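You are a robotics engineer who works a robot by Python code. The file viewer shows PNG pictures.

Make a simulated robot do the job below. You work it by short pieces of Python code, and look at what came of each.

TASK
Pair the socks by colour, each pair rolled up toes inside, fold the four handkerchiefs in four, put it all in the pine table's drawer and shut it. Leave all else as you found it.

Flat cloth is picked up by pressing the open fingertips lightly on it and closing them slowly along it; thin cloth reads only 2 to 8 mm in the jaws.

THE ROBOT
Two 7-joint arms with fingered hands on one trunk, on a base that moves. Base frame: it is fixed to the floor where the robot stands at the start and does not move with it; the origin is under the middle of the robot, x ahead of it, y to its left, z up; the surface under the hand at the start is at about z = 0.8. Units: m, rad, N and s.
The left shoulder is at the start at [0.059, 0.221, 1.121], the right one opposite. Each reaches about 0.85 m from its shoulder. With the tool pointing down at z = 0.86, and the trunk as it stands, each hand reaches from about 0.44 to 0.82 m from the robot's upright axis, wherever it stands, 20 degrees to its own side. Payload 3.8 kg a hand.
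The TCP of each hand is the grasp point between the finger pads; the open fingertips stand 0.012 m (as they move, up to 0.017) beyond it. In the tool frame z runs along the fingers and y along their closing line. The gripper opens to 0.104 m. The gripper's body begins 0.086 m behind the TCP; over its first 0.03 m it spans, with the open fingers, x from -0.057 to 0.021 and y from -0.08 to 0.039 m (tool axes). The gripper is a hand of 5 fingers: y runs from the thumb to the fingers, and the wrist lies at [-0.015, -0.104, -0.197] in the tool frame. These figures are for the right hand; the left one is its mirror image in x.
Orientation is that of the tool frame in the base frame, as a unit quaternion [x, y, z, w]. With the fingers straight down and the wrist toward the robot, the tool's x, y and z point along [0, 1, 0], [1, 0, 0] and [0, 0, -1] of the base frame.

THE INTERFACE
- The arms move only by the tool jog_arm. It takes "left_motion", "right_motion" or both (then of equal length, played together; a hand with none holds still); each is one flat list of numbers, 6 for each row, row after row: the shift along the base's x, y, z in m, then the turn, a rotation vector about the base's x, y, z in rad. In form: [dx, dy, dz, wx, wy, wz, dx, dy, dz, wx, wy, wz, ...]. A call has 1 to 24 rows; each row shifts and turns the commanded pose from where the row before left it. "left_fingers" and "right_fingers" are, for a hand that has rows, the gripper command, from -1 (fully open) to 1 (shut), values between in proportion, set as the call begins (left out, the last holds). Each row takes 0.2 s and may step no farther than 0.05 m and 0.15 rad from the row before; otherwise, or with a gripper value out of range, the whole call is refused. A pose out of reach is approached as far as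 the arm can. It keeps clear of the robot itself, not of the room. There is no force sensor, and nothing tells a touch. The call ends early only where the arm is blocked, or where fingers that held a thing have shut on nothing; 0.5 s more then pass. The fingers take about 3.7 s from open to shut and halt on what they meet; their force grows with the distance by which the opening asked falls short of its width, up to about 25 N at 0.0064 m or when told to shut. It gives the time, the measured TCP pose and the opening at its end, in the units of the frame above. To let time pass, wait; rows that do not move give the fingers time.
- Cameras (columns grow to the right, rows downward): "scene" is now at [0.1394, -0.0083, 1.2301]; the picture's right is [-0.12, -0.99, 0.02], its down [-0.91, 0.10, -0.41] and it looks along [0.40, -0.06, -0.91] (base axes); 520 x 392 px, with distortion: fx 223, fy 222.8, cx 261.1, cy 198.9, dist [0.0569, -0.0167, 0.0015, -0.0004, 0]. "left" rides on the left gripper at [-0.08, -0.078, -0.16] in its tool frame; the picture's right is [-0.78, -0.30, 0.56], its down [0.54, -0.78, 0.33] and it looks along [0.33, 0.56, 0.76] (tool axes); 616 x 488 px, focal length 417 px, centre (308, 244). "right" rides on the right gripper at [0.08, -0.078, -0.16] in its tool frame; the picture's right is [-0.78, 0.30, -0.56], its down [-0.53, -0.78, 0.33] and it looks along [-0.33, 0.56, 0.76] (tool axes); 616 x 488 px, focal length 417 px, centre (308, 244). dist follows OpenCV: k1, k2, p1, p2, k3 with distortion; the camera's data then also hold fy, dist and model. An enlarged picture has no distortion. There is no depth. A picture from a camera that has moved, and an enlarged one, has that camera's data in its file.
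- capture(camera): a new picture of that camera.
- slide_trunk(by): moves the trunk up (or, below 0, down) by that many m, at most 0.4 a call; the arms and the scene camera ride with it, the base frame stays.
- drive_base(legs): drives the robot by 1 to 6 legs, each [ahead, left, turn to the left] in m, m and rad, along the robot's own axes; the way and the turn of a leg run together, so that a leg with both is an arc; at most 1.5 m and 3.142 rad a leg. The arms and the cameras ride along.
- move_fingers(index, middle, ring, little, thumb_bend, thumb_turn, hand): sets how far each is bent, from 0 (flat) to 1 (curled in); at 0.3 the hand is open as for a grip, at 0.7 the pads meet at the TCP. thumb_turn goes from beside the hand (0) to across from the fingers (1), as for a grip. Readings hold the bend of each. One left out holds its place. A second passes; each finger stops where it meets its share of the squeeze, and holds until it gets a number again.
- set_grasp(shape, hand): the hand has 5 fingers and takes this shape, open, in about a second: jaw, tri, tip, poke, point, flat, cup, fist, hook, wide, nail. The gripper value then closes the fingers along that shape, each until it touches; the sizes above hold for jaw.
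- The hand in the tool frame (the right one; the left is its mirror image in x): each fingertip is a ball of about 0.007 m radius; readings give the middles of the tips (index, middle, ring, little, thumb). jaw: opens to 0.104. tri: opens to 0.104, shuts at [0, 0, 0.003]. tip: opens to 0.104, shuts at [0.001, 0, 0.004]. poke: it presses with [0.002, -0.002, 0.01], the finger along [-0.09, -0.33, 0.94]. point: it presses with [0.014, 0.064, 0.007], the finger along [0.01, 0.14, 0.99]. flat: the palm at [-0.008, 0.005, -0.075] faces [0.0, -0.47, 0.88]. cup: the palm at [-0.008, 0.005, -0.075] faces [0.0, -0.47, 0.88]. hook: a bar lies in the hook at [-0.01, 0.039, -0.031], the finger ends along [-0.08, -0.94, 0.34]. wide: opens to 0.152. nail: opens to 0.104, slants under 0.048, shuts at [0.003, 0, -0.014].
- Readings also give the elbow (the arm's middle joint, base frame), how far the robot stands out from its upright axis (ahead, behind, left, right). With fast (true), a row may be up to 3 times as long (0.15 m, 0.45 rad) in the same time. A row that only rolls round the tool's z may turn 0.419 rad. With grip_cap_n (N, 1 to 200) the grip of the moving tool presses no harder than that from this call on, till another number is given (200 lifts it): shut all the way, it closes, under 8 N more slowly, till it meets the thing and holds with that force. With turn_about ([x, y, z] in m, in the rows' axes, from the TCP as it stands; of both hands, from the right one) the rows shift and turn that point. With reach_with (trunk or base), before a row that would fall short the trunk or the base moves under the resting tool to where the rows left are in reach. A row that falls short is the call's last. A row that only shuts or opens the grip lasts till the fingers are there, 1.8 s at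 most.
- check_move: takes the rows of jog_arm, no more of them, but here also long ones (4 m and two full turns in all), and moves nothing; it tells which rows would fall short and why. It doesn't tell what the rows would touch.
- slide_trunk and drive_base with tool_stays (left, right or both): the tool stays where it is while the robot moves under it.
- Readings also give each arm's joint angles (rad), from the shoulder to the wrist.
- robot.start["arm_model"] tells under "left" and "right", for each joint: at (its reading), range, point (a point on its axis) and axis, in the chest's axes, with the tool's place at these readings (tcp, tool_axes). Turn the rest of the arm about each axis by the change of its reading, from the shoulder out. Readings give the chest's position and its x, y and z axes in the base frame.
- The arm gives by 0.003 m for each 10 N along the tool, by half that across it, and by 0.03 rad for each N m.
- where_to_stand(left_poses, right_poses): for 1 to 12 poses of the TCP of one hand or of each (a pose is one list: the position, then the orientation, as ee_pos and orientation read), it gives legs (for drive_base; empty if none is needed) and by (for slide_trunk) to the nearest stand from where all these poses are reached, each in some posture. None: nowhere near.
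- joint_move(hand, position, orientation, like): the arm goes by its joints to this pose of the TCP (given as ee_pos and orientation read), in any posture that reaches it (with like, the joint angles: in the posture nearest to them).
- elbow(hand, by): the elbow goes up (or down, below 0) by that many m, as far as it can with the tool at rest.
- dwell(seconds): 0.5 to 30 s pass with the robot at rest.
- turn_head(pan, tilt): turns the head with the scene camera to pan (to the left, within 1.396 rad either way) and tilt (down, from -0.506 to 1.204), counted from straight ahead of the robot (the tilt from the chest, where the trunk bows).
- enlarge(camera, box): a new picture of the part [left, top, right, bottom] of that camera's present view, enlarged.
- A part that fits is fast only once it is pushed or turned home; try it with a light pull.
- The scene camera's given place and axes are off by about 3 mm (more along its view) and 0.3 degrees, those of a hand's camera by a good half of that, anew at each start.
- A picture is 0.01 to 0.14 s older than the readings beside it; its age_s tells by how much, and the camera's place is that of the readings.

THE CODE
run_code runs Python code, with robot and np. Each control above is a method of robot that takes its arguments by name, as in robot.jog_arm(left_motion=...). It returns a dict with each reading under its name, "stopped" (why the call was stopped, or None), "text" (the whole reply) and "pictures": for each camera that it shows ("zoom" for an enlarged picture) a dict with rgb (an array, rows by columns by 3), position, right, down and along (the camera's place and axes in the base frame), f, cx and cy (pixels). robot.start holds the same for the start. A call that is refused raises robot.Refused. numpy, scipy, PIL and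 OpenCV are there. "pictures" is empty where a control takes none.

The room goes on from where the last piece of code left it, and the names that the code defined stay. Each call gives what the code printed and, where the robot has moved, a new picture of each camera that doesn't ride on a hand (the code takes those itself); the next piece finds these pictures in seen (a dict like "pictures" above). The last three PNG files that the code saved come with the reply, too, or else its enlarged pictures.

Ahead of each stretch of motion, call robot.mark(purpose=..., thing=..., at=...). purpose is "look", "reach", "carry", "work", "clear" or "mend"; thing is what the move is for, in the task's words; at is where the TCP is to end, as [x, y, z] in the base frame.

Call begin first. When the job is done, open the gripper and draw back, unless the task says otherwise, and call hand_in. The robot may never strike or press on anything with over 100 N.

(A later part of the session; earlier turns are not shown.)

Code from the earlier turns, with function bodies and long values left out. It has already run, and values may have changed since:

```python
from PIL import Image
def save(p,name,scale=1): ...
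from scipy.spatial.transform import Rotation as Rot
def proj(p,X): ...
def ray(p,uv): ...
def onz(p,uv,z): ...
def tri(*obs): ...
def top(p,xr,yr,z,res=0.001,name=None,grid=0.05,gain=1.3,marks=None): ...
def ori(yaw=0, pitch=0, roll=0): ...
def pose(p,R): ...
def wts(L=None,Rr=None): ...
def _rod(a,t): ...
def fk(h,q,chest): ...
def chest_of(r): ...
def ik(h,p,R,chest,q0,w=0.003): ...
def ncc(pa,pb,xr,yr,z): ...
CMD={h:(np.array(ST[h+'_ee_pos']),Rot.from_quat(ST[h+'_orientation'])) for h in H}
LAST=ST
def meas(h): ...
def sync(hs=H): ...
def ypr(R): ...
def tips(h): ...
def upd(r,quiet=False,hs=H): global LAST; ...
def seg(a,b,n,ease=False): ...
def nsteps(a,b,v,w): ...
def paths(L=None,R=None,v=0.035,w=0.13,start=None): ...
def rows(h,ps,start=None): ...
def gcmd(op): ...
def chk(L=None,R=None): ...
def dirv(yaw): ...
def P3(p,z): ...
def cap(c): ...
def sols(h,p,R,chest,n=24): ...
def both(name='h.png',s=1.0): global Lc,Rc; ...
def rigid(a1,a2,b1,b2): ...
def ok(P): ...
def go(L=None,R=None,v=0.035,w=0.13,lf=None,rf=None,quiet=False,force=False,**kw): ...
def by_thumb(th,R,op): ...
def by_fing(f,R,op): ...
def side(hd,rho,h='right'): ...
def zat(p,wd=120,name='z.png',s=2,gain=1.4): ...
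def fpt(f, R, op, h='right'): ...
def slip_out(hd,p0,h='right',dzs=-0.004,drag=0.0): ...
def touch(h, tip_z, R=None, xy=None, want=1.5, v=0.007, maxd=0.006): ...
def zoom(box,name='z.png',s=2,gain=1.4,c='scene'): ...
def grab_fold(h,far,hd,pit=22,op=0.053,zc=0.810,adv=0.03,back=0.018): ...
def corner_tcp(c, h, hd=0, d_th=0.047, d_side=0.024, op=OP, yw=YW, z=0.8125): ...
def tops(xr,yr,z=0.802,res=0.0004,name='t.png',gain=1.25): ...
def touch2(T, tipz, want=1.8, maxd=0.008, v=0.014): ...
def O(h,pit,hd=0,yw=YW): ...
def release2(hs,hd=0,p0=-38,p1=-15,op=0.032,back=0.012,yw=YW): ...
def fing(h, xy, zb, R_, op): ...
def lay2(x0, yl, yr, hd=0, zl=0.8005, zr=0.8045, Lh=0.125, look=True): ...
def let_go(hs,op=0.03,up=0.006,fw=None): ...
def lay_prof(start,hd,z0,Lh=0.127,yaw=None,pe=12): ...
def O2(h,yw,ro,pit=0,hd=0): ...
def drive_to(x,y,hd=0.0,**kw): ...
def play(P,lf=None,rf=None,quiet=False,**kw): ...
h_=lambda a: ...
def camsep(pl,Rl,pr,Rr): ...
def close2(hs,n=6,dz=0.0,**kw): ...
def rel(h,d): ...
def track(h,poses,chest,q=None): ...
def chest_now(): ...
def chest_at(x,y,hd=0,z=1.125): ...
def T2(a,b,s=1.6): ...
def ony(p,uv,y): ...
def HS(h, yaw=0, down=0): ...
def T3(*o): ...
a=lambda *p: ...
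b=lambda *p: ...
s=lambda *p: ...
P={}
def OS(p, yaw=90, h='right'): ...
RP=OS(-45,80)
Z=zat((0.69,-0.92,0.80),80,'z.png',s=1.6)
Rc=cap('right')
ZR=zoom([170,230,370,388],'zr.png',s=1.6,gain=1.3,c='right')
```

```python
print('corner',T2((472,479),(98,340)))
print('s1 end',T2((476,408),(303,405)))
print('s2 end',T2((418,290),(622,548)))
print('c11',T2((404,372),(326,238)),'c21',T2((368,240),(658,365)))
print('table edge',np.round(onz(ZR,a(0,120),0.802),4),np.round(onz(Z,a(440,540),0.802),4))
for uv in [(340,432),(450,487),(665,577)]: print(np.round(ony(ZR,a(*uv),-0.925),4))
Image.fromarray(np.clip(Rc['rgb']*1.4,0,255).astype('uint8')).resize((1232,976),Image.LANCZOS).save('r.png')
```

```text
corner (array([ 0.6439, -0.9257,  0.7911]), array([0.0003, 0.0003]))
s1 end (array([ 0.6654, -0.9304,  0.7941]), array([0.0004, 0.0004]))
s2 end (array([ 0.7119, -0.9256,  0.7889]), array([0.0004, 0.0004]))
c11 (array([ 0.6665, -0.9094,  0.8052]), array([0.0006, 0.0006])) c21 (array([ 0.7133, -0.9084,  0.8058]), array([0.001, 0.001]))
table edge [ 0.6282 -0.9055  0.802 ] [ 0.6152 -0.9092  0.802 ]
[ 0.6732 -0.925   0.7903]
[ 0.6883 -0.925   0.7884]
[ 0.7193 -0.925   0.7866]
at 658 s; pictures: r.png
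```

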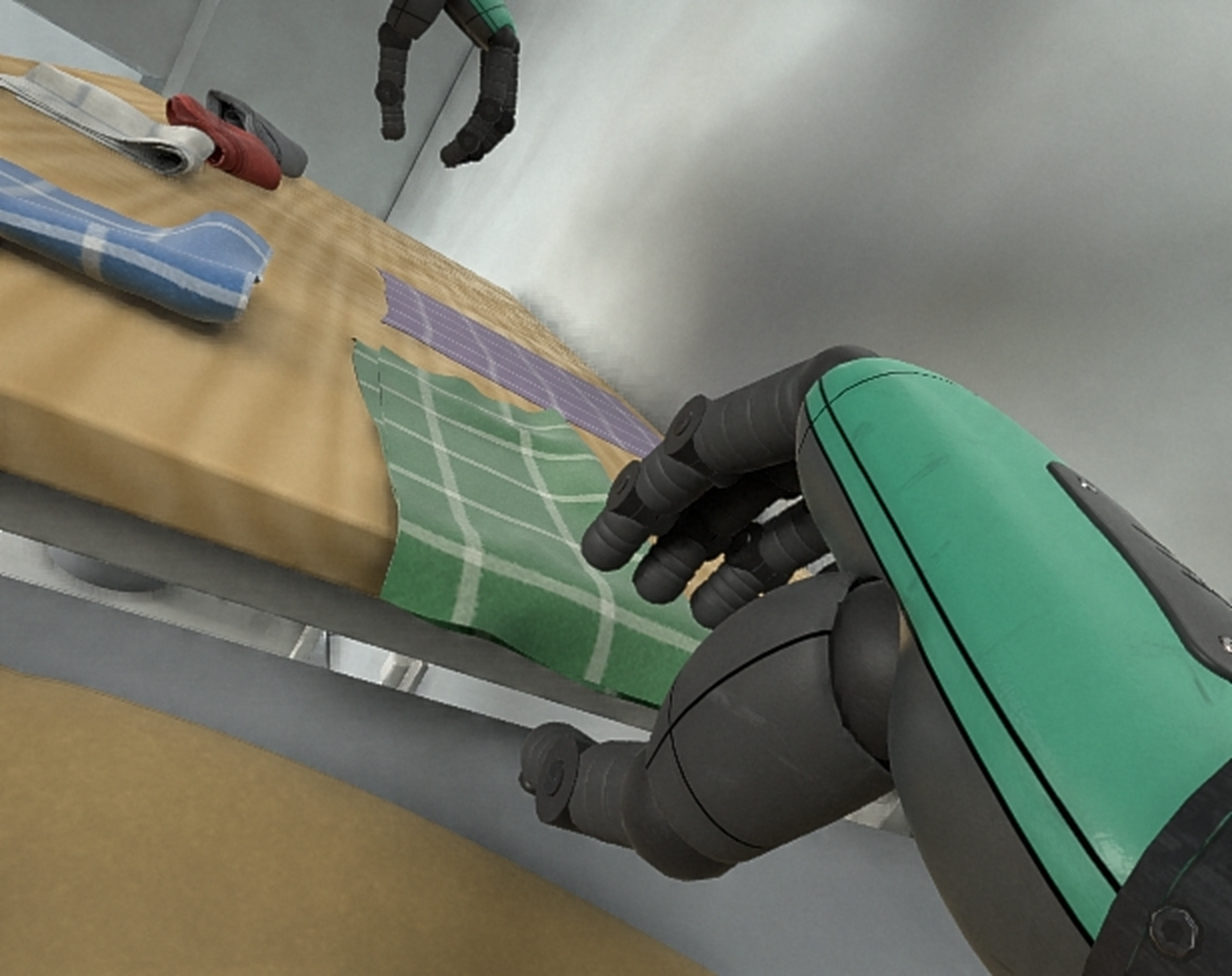

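```python
op=0.048
go(R=[(by_thumb((0.676,-0.946,0.781),RP,op),RP),(by_thumb((0.680,-0.9175,0.7805),RP,op),RP)],v=0.012,rf=gcmd(op))
print(np.round(tips('right'),4))
Z=zat((0.69,-0.92,0.80),70,'z.png',s=1.6); ZR=zoom([190,260,390,418],'zr.png',s=1.4,gain=1.4,c='right')
```

```text
R [ 0.6843 -0.8993  0.8046] ypr [ 75.9 -44.2   9.9] err mm [-1.1 -1.3  0.4] op 0.0476 tipz [0.8178 0.815  0.8156 0.8244 0.7738]
t 660.7 base [0.1074, -0.7336, -0.004] chest [0.1281, -0.7311, 1.1251]
[[ 0.6844 -0.8744  0.8248]
 [ 0.7    -0.8768  0.822 ]
 [ 0.7175 -0.8812  0.8226]
 [ 0.7322 -0.8904  0.8314]
 [ 0.6786 -0.9187  0.7808]]
at 661 s; pictures: scene, z.png, zr.png
```

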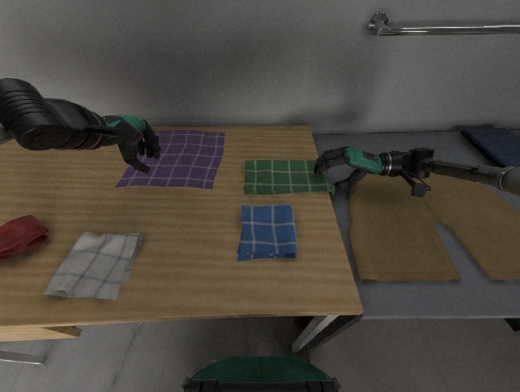

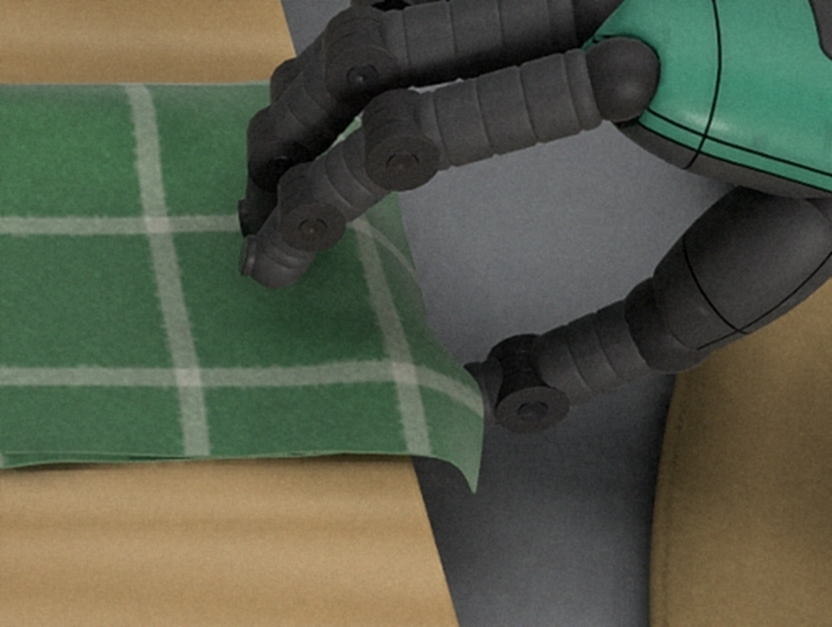

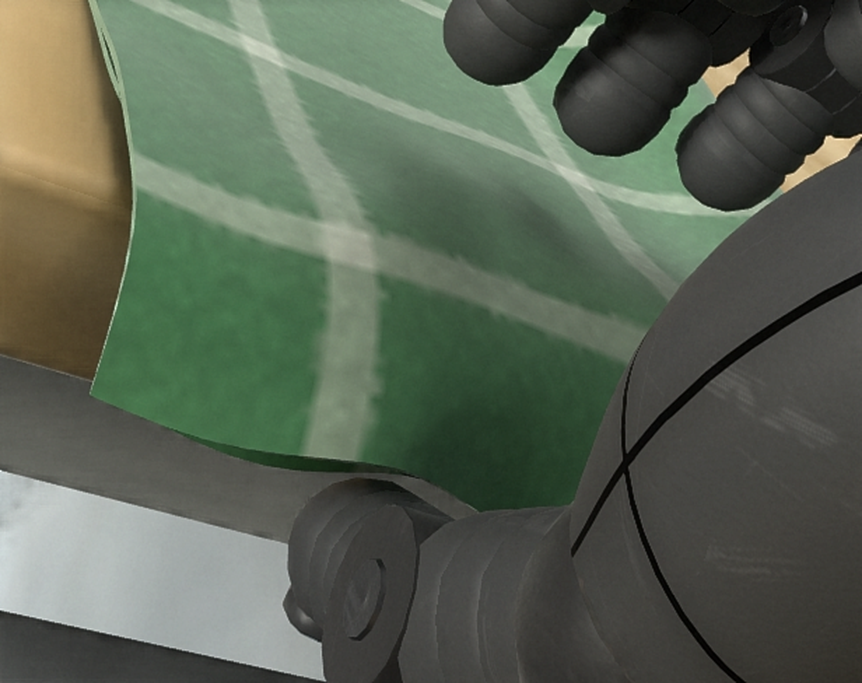

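```python
th=[(-0.918,0.786,0.046),(-0.919,0.792,0.040),(-0.9195,0.798,0.034),(-0.919,0.803,0.028),(-0.918,0.807,0.022),(-0.9165,0.810,0.016),(-0.915,0.8115,0.010),(-0.914,0.8125,0.005),(-0.914,0.8125,0.002),(-0.914,0.8125,0.002)]
play({'right':[(by_thumb((0.681,y,z),RP,o),RP) for y,z,o in th]},rf=1.0)
print(np.round(tips('right'),4))
Z=zat((0.69,-0.91,0.81),70,'z.png',s=1.6); ZR=zoom([170,240,370,398],'zr.png',s=1.4,gain=1.4,c='right')
```

```text
R [ 0.6806 -0.9115  0.8203] ypr [ 75.9 -44.2   9.9] err mm [-1.8 -0.9  0.1] op 0.0 tipz [0.8144 0.8099 0.8082 0.8177 0.8048]
t 663.2 base [0.1074, -0.7336, -0.004] chest [0.1282, -0.7311, 1.1251]
[[ 0.676  -0.9041  0.8214]
 [ 0.6916 -0.9097  0.8169]
 [ 0.7077 -0.9142  0.8152]
 [ 0.7226 -0.9241  0.8247]
 [ 0.6791 -0.9145  0.8118]]
at 664 s; pictures: scene, z.png, zr.png
```

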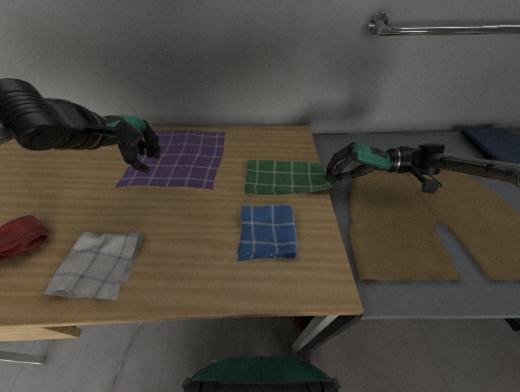

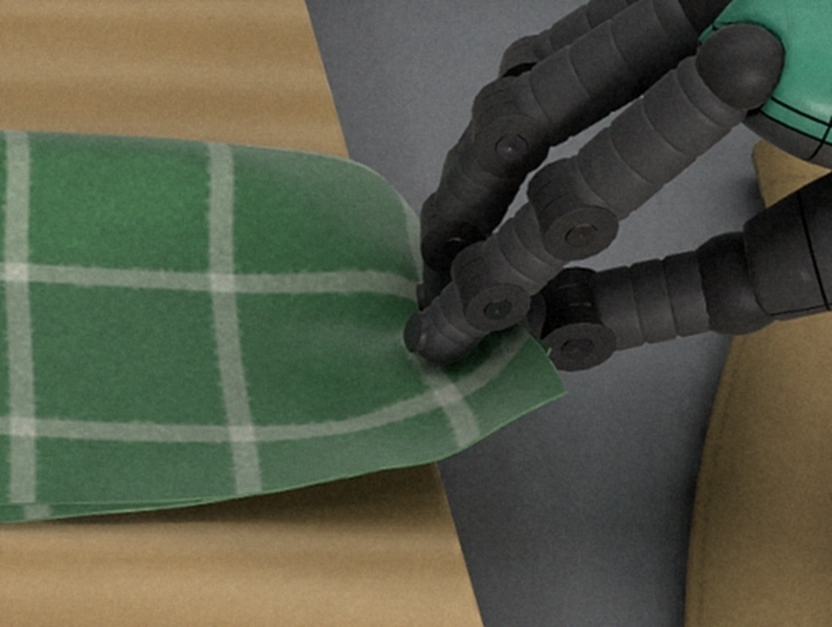

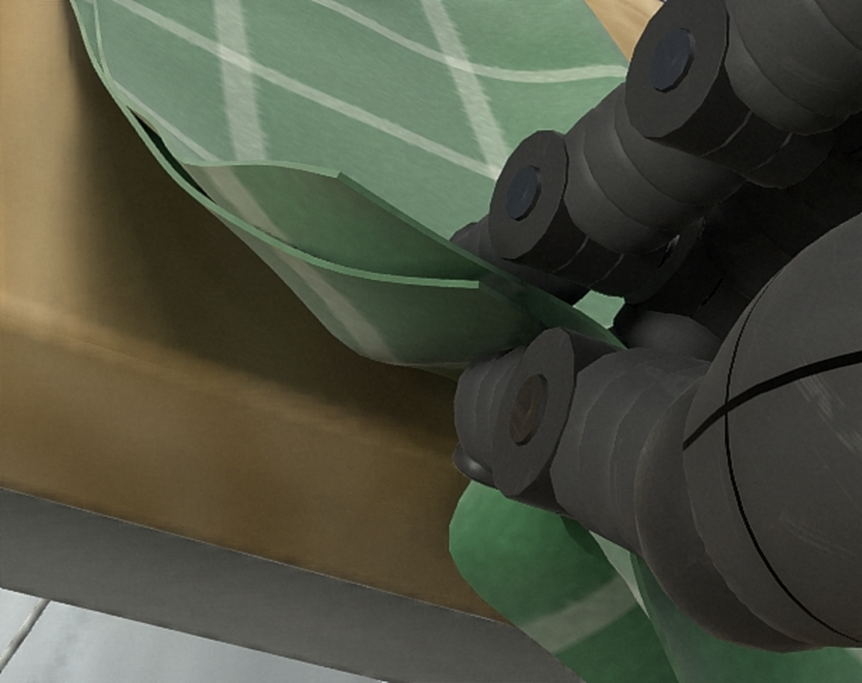

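```python
print(LAST['right_bend'])
Z=zat((0.70,-0.78,0.81),130,'z0.png',s=1.6); top(Z,(0.60,0.80),(-0.93,-0.66),0.803,0.0004,'t.png')
robot.mark(purpose='work',thing='green handkerchief',at=[0.68,-0.70,0.83])
arc=[(-0.895,0.853,-35),(-0.86,0.886,-18),(-0.815,0.899,0),(-0.772,0.887,15),(-0.742,0.864,25)]
go(R=[((0.682,y,z),OS(p,80+i)) for i,(y,z,p) in enumerate(arc)],v=0.02,w=0.12)
Z=zat((0.69,-0.76,0.82),110,'z.png',s=1.6); both('h.png')
```

```text
[0.7, 0.71, 0.72, 0.72, 0.7, 1.0]
R [ 0.6806 -0.7423  0.8636] ypr [83.4 25.1 -2.8] err mm [-1.4 -0.3 -0.4] op 0.0 tipz [0.8488 0.8535 0.8566 0.8686 0.8553]
t 666.6 base [0.1074, -0.7335, -0.004] chest [0.1286, -0.7307, 1.1246]
at 667 s; pictures: scene, t.png, z.png, h.png
```

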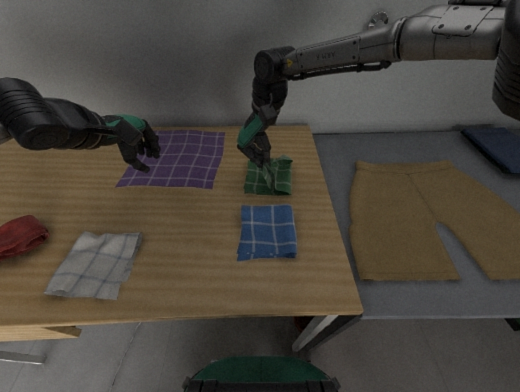

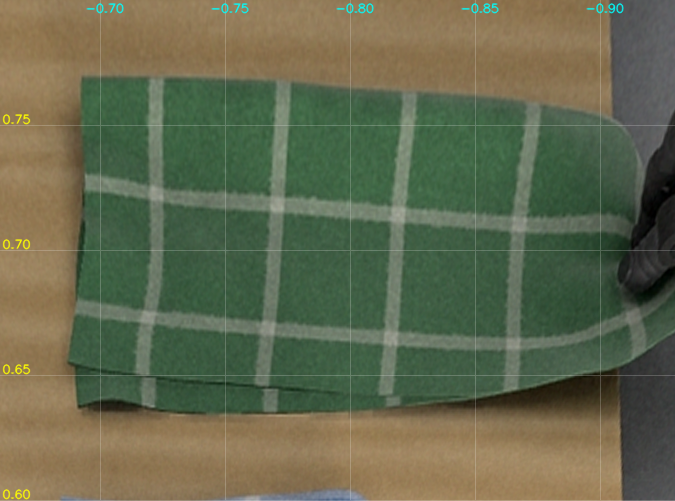

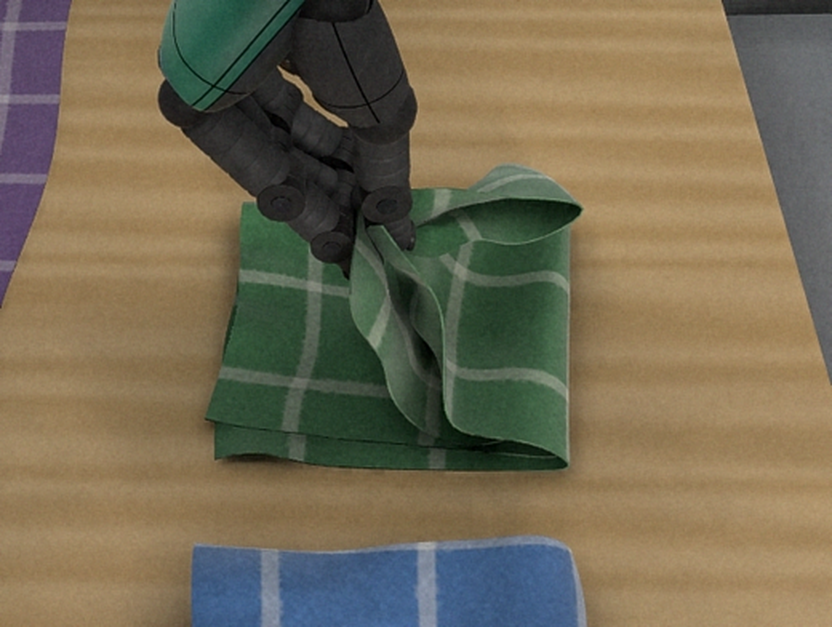

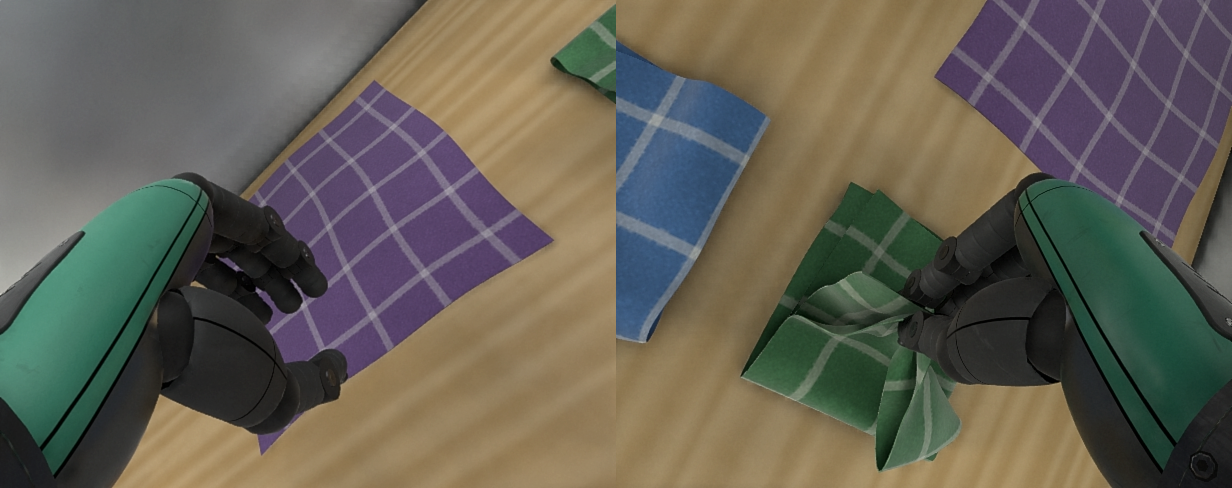

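```python
robot.mark(purpose='mend',thing='green handkerchief',at=[0.684,-0.775,0.893])
r=robot.move_fingers(middle=0.68,ring=0.64,little=0.62,hand='right'); upd(r,True)
go(R=[((0.684,-0.772,0.892),OS(5,105))],v=0.015,w=0.12)
print(LAST['right_bend'],np.round(LAST['right_fingertips'],4))
Z=zat((0.69,-0.76,0.84),110,'z.png',s=1.6); both('h.png')
```

```text
R [ 0.6823 -0.7734  0.8923] ypr [105.1   4.7   0.9] err mm [-1.7 -1.4  0.3] op 0.0 tipz [0.8791 0.8803 0.8843 0.8951 0.8834]
t 669.5 base [0.1074, -0.7336, -0.004] chest [0.1283, -0.7312, 1.1248]
[0.65, 0.67, 0.64, 0.62, 0.7, 1.0] [[ 0.0065  0.008   0.0057]
 [-0.0117  0.0112  0.0039]
 [-0.0285  0.0146 -0.0006]
 [-0.0414  0.0185 -0.012 ]
 [-0.0032 -0.0012  0.002 ]]
at 670 s; pictures: scene, z.png, h.png
```

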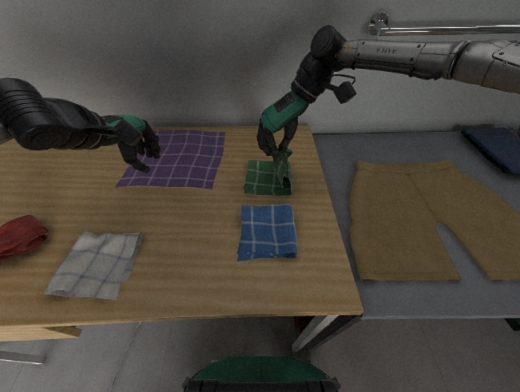

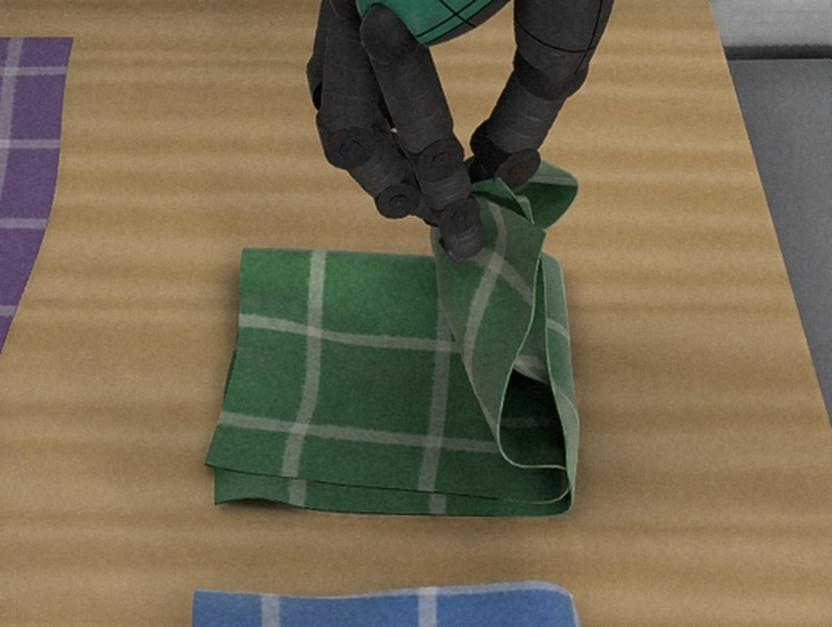

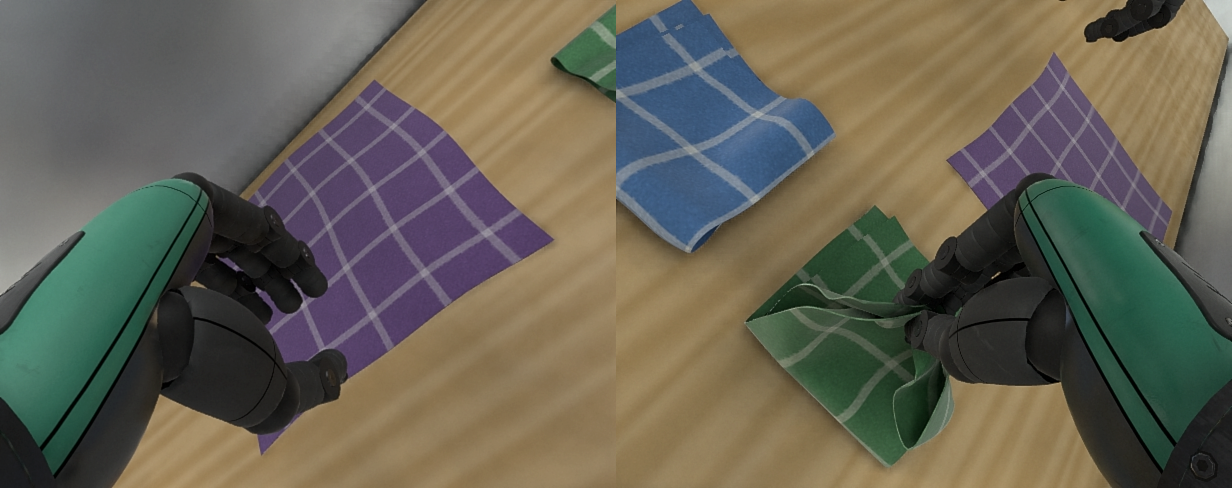

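```python
go(R=[((0.683,-0.82,0.897),OS(-8,100)),((0.682,-0.865,0.882),OS(-22,95)),((0.681,-0.897,0.85),OS(-35,92))],v=0.02,w=0.12)
Z=zat((0.69,-0.85,0.84),110,'z.png',s=1.6); both('h.png')
```

```text
R [ 0.6802 -0.8982  0.8495] ypr [ 92.6 -34.8  -1.6] err mm [-0.8 -1.2 -0.5] op 0.0 tipz [0.8422 0.846  0.852  0.8639 0.8402]
t 672.0 base [0.1074, -0.7336, -0.004] chest [0.1283, -0.7312, 1.1248]
at 672 s; pictures: scene, z.png, h.png
```

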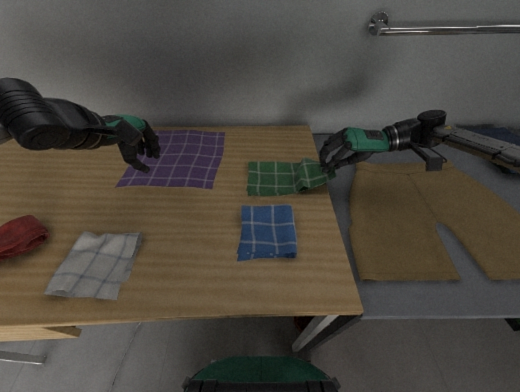

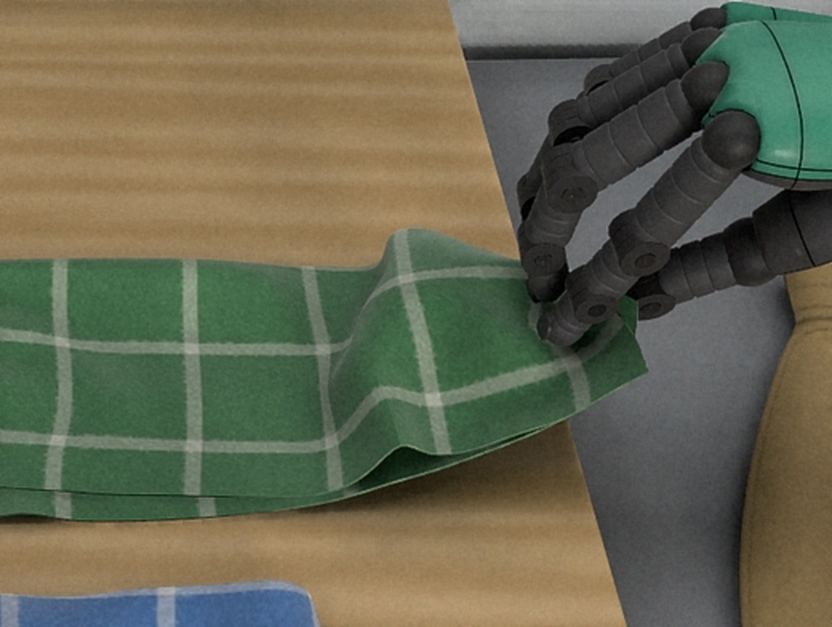

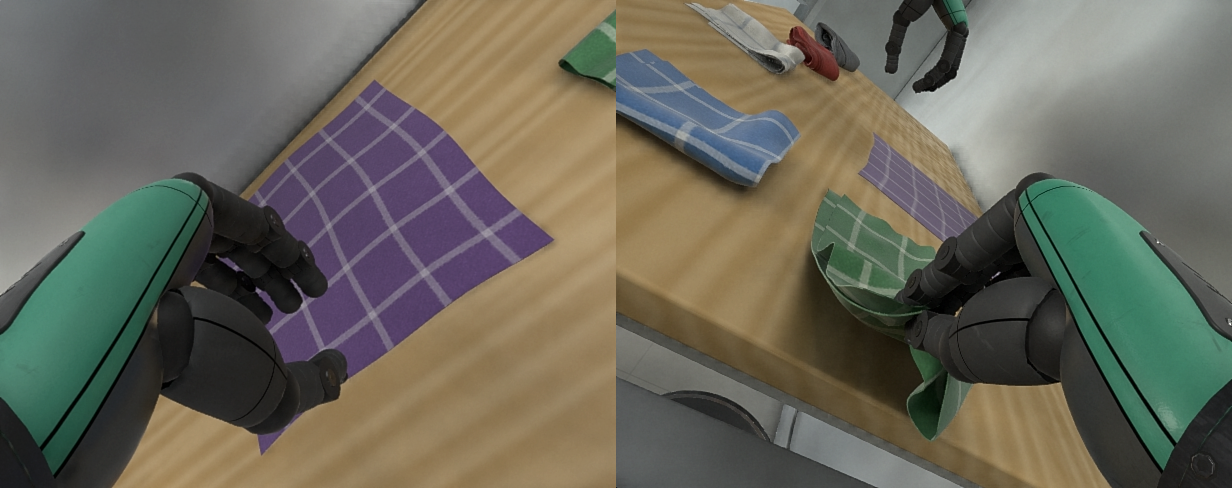

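```python
robot.mark(purpose='mend',thing='green handkerchief',at=[0.681,-0.915,0.818])
RP=OS(-45,88)
go(R=[((0.681,-0.917,0.835),OS(-42,90)),((0.681,-0.9165,0.818),RP)],v=0.012,w=0.1)
Z=zat((0.69,-0.85,0.82),110,'z.png',s=1.6); Rc=cap('right'); ZR=zoom([170,240,420,438],'zr.png',s=1.4,gain=1.4,c='right')
```

```text
R [ 0.6799 -0.9175  0.8176] ypr [ 87.  -44.8   2.1] err mm [-1.1 -1.  -0.4] op 0.0 tipz [0.8124 0.8154 0.8206 0.8311 0.8096]
t 673.6 base [0.1074, -0.7336, -0.004] chest [0.1283, -0.7311, 1.1248]
at 674 s; pictures: scene, z.png, zr.png
```

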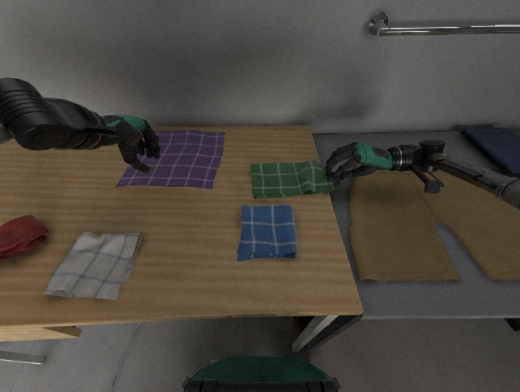

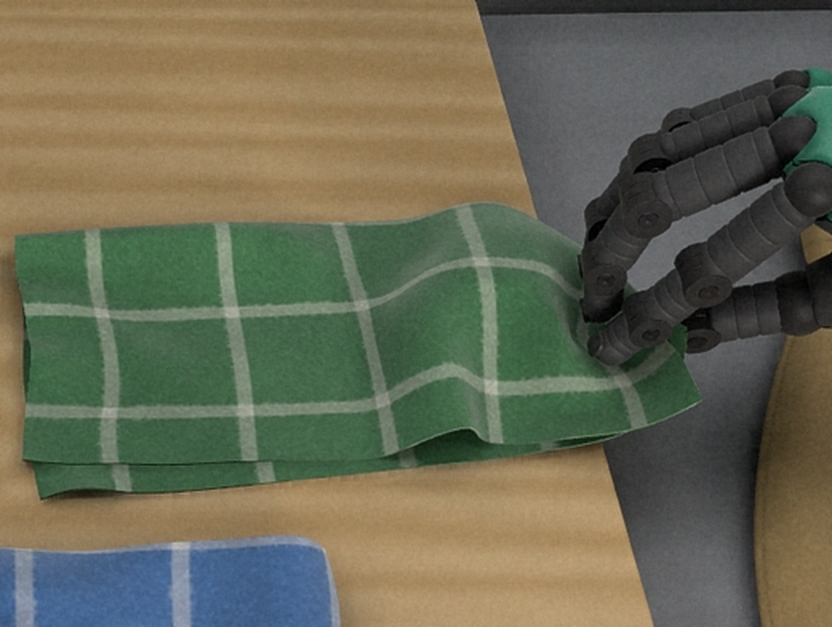

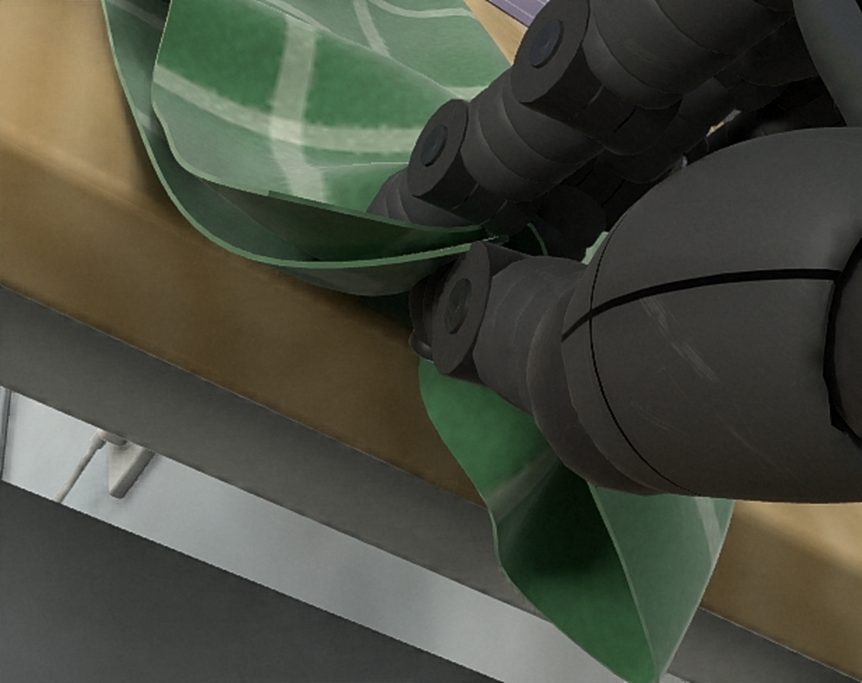

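```python
th=[(0.680,-0.9175,0.8135,0.002),(0.680,-0.918,0.811,0.008),(0.680,-0.9185,0.806,0.015),(0.680,-0.9185,0.801,0.022),(0.682,-0.918,0.797,0.028),(0.688,-0.918,0.795,0.032),(0.695,-0.918,0.795,0.032),(0.701,-0.918,0.796,0.032)]
play({'right':[(by_thumb((x,y,z),RP,o),RP) for x,y,z,o in th]},rf=gcmd(0.032))
print(np.round(tips('right'),4))
Z=zat((0.69,-0.85,0.82),110,'z.png',s=1.6); Rc=cap('right'); ZR=zoom([150,240,400,438],'zr.png',s=1.4,gain=1.4,c='right')
```

```text
R [ 0.701  -0.9053  0.8145] ypr [ 87.1 -44.6   1.9] err mm [-0.8 -1.4  0.1] op 0.0322 tipz [0.821  0.8215 0.8228 0.8327 0.7886]
t 675.5 base [0.1074, -0.7336, -0.004] chest [0.1284, -0.7309, 1.1248]
[[ 0.696  -0.8857  0.828 ]
 [ 0.7125 -0.8868  0.8285]
 [ 0.7301 -0.8898  0.8298]
 [ 0.7441 -0.8972  0.8397]
 [ 0.7002 -0.9203  0.7956]]
at 676 s; pictures: scene, z.png, zr.png
```

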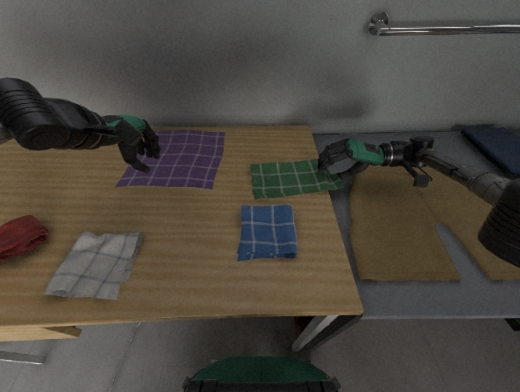

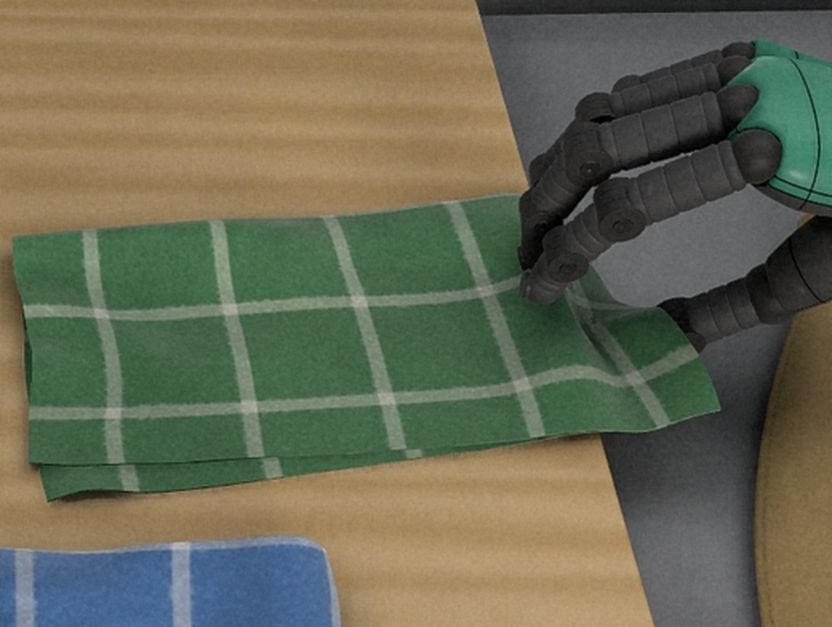

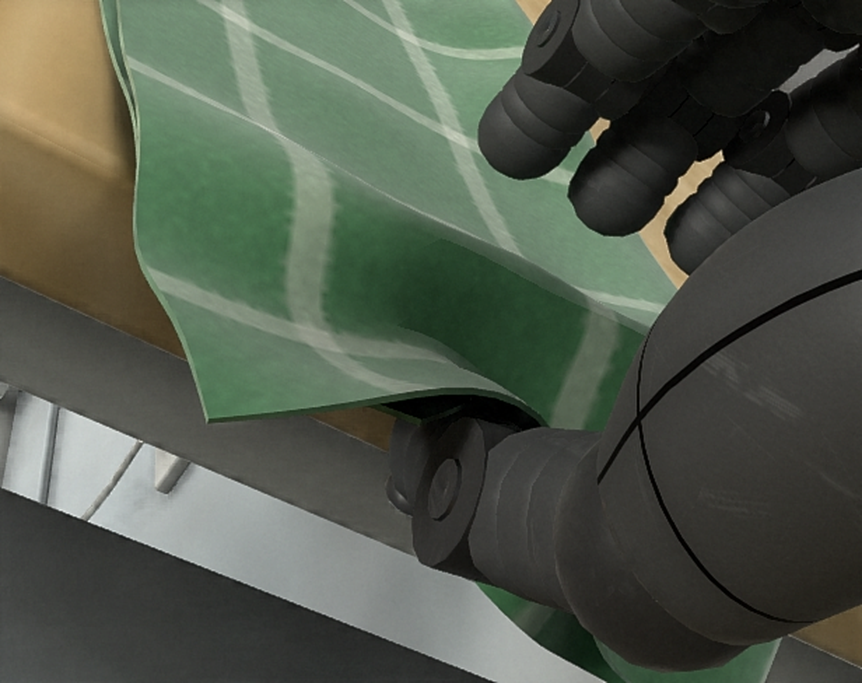

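```python
ZR2=ZR; k=lambda *p:np.array(p)/1.4
print('corner',T3((Z,a(720,410)),(ZR,k(208,420))))
print('s1 end',T3((Z,a(696,350)),(ZR,k(392,388))))
print('c11',T3((Z,a(632,380)),(ZR,k(315,335))))
print('near edge s5',T3((Z,a(663,423)),(ZR,k(148,275))))
top(Z,(0.60,0.82),(-0.98,-0.68),0.804,0.0004,'t.png',marks=[t[:2] for t in tips('right')])
Image.fromarray(np.clip(Rc['rgb']*1.4,0,255).astype('uint8')).resize((1232,976),Image.LANCZOS).save('r.png')
```

```text
corner (array([ 0.6596, -0.9519,  0.8039]), array([0.001, 0.001]))
s1 end (array([ 0.6774, -0.9451,  0.813 ]), array([0.0008, 0.0008]))
c11 (array([ 0.6742, -0.9243,  0.8032]), array([0.0006, 0.0006]))
near edge s5 (array([ 0.6526, -0.9305,  0.804 ]), array([0.0003, 0.0003]))
at 676 s; pictures: t.png, r.png
```

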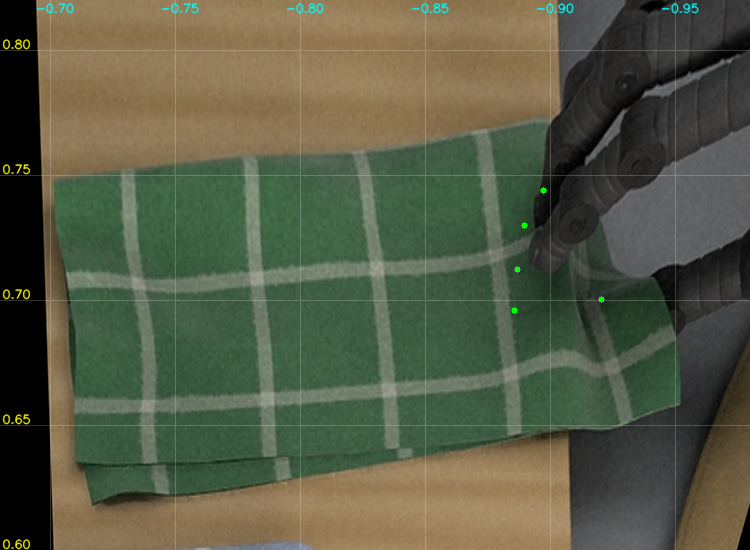

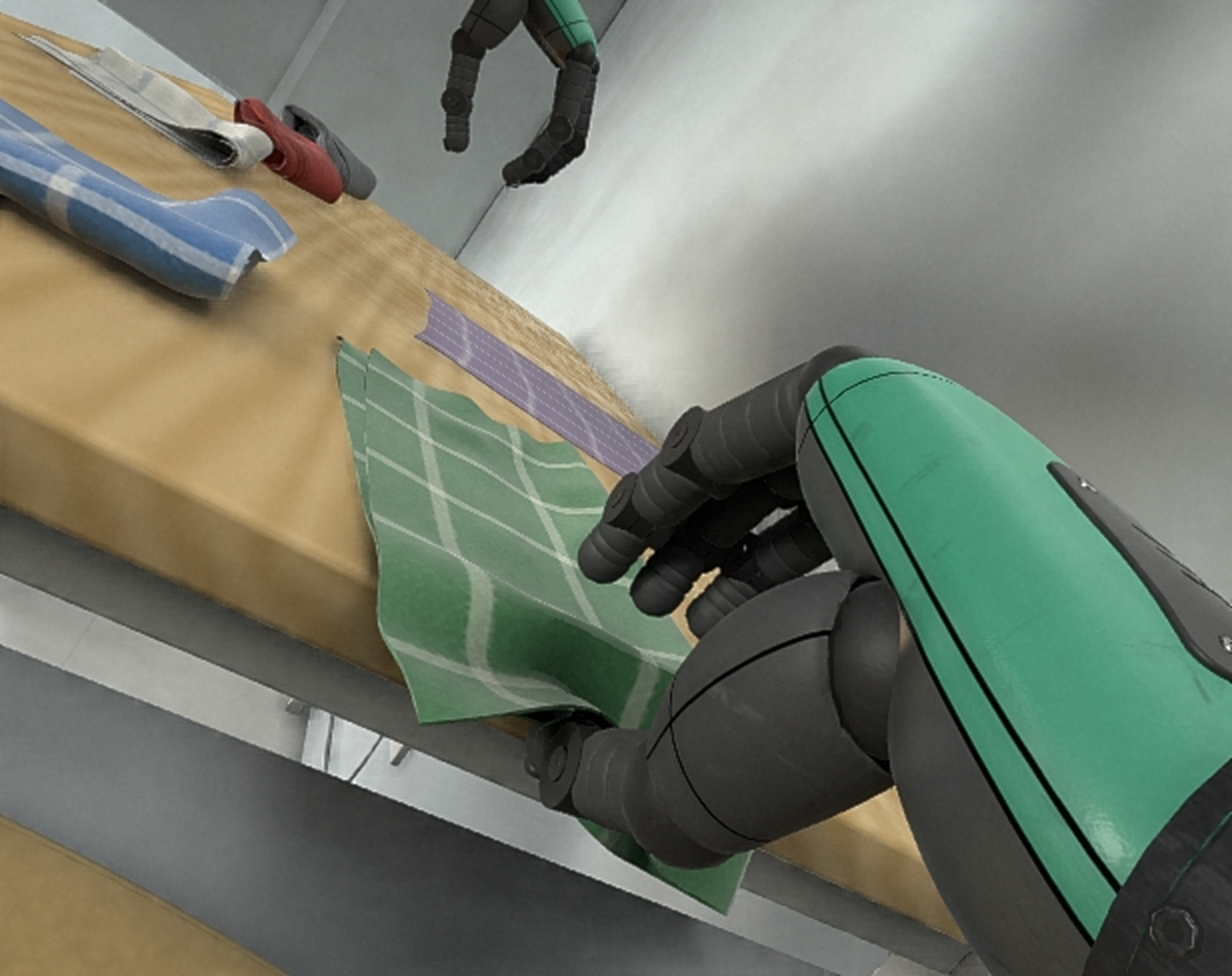

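```python
th=[(0.707,-0.920,0.793,0.032),(0.713,-0.921,0.793,0.032),(0.717,-0.923,0.795,0.032),(0.717,-0.926,0.800,0.027),(0.716,-0.928,0.805,0.021),(0.715,-0.929,0.808,0.015),(0.714,-0.929,0.810,0.013)]
ps=[(by_thumb((x,y,z),RP,o),RP) for x,y,z,o in th]
play({'right':ps[:3]},quiet=True)
play({'right':ps[3:]},rf=gcmd(0.013))
print(np.round(tips('right'),4),LAST['right_bend'])
Z=zat((0.70,-0.89,0.82),90,'z.png',s=1.6); Rc=cap('right'); ZR=zoom([150,240,400,438],'zr.png',s=1.4,gain=1.4,c='right')
```

```text
R [ 0.7011 -0.9196  0.8208] ypr [ 87.  -44.8   2.1] err mm [-13.4   2.   -0.9] op 0.0148 tipz [0.8189 0.8203 0.8198 0.8299 0.8091]
t 678.0 base [0.1074, -0.7336, -0.004] chest [0.1281, -0.7312, 1.125]
[[ 0.6957 -0.912   0.8259]
 [ 0.7121 -0.9083  0.8273]
 [ 0.7301 -0.9126  0.8268]
 [ 0.7436 -0.9206  0.8369]
 [ 0.6997 -0.9243  0.8161]] [0.7, 0.66, 0.68, 0.68, 0.65, 1.0]
at 678 s; pictures: scene, z.png, zr.png
```

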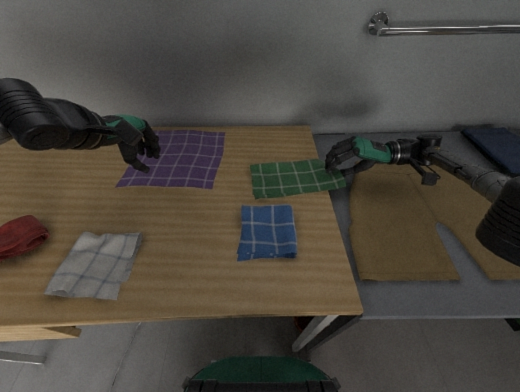

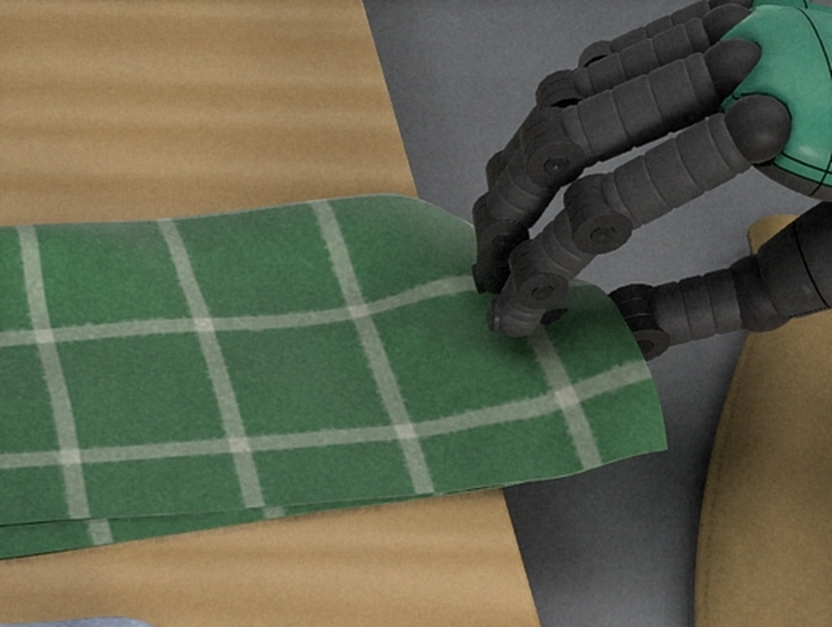

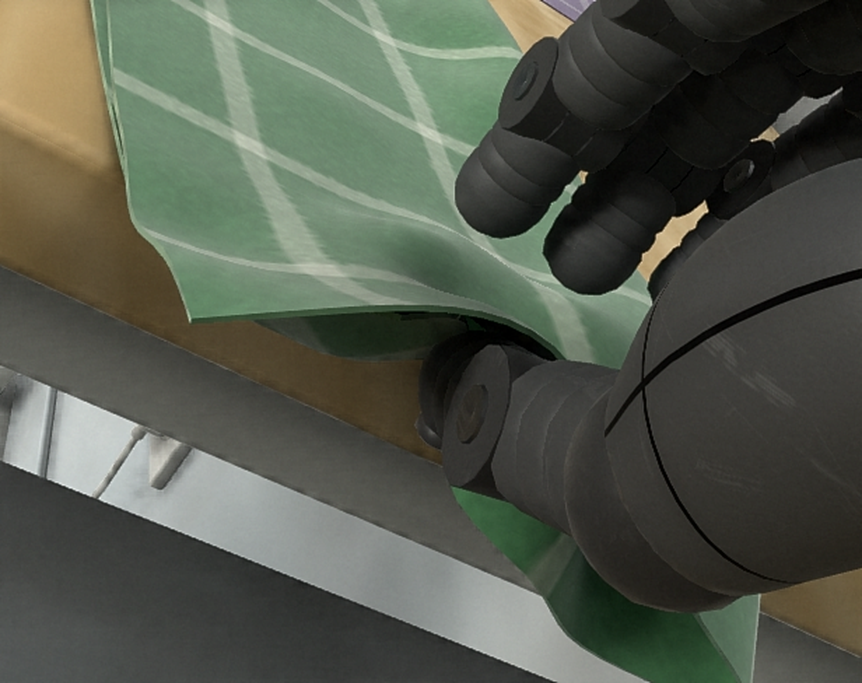

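```python
sync(); 
RP=ori(76,-45)
ps=paths(R=[(by_thumb((0.704,-0.924,0.806),ori(80,-45),0.018),ori(80,-45)),(by_thumb((0.716,-0.926,0.806),RP,0.018),RP),(by_thumb((0.714,-0.928,0.811),RP,0.018),RP)],v=0.007,w=0.08)
print(ok(ps)); track('right',[ps['right'][-1]],chest_now())
track('right',[((0.712,-0.86,0.89),ori(82,-18)),((0.712,-0.81,0.90),ori(88,0)),((0.70,-0.74,0.86),ori(95,25)),((0.695,-0.715,0.83),ori(98,38)),((0.695,-0.68,0.85),ori(98,38))],chest_now())
```

```text
True
[ 0.716 -0.919  0.824] [ 1.28  0.75 -1.46  0.85 -0.12  1.2   1.21] err 0.0001 elbow [ 0.375 -1.131  1.016]
[ 0.712 -0.86   0.89 ] [ 1.7   0.74 -1.73  1.18 -0.57  1.    1.76] err 0.0002 elbow [ 0.4   -1.13   1.104]
[ 0.712 -0.81   0.9  ] [ 1.88  0.49 -1.88  1.11 -0.76  1.08  1.98] err 0.0 elbow [ 0.435 -1.067  1.145]
[ 0.7  -0.74  0.86] [ 1.91  0.05 -2.06  0.87 -0.94  1.2   2.15] err 0.0001 elbow [ 0.457 -0.942  1.152]
[ 0.695 -0.715  0.83 ] [ 1.82 -0.22 -2.16  0.6  -1.03  1.31  2.15] err 0.0001 elbow [ 0.447 -0.866  1.122]
[ 0.695 -0.68   0.85 ] [ 1.73 -0.37 -1.96  0.33 -1.23  1.44  2.1 ] err 0.0023 elbow [ 0.429 -0.822  1.103]
at 678 s; pictures: scene
```

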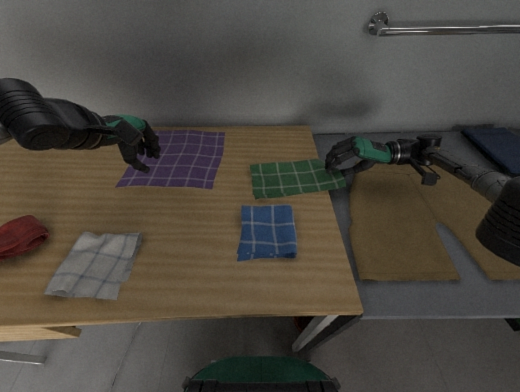

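```python
play(ps)
print(np.round(tips('right'),4),LAST['right_bend'])
Z=zat((0.70,-0.89,0.82),90,'z.png',s=1.6); Rc=cap('right'); ZR=zoom([150,240,400,438],'zr.png',s=1.4,gain=1.4,c='right')
```

```text
R [ 0.7167 -0.9187  0.8245] ypr [ 76.  -44.9  -0.2] err mm [0.5 0.4 0.1] op 0.0119 tipz [0.8235 0.8239 0.828  0.8371 0.8049]
t 679.6 base [0.1074, -0.7336, -0.004] chest [0.128, -0.7311, 1.125]
[[ 0.7135 -0.9057  0.8305]
 [ 0.7301 -0.909   0.8309]
 [ 0.7462 -0.9162  0.835 ]
 [ 0.7593 -0.9269  0.8441]
 [ 0.7147 -0.9268  0.8119]] [0.65, 0.65, 0.65, 0.65, 0.66, 1.0]
at 680 s; pictures: scene, z.png, zr.png
```

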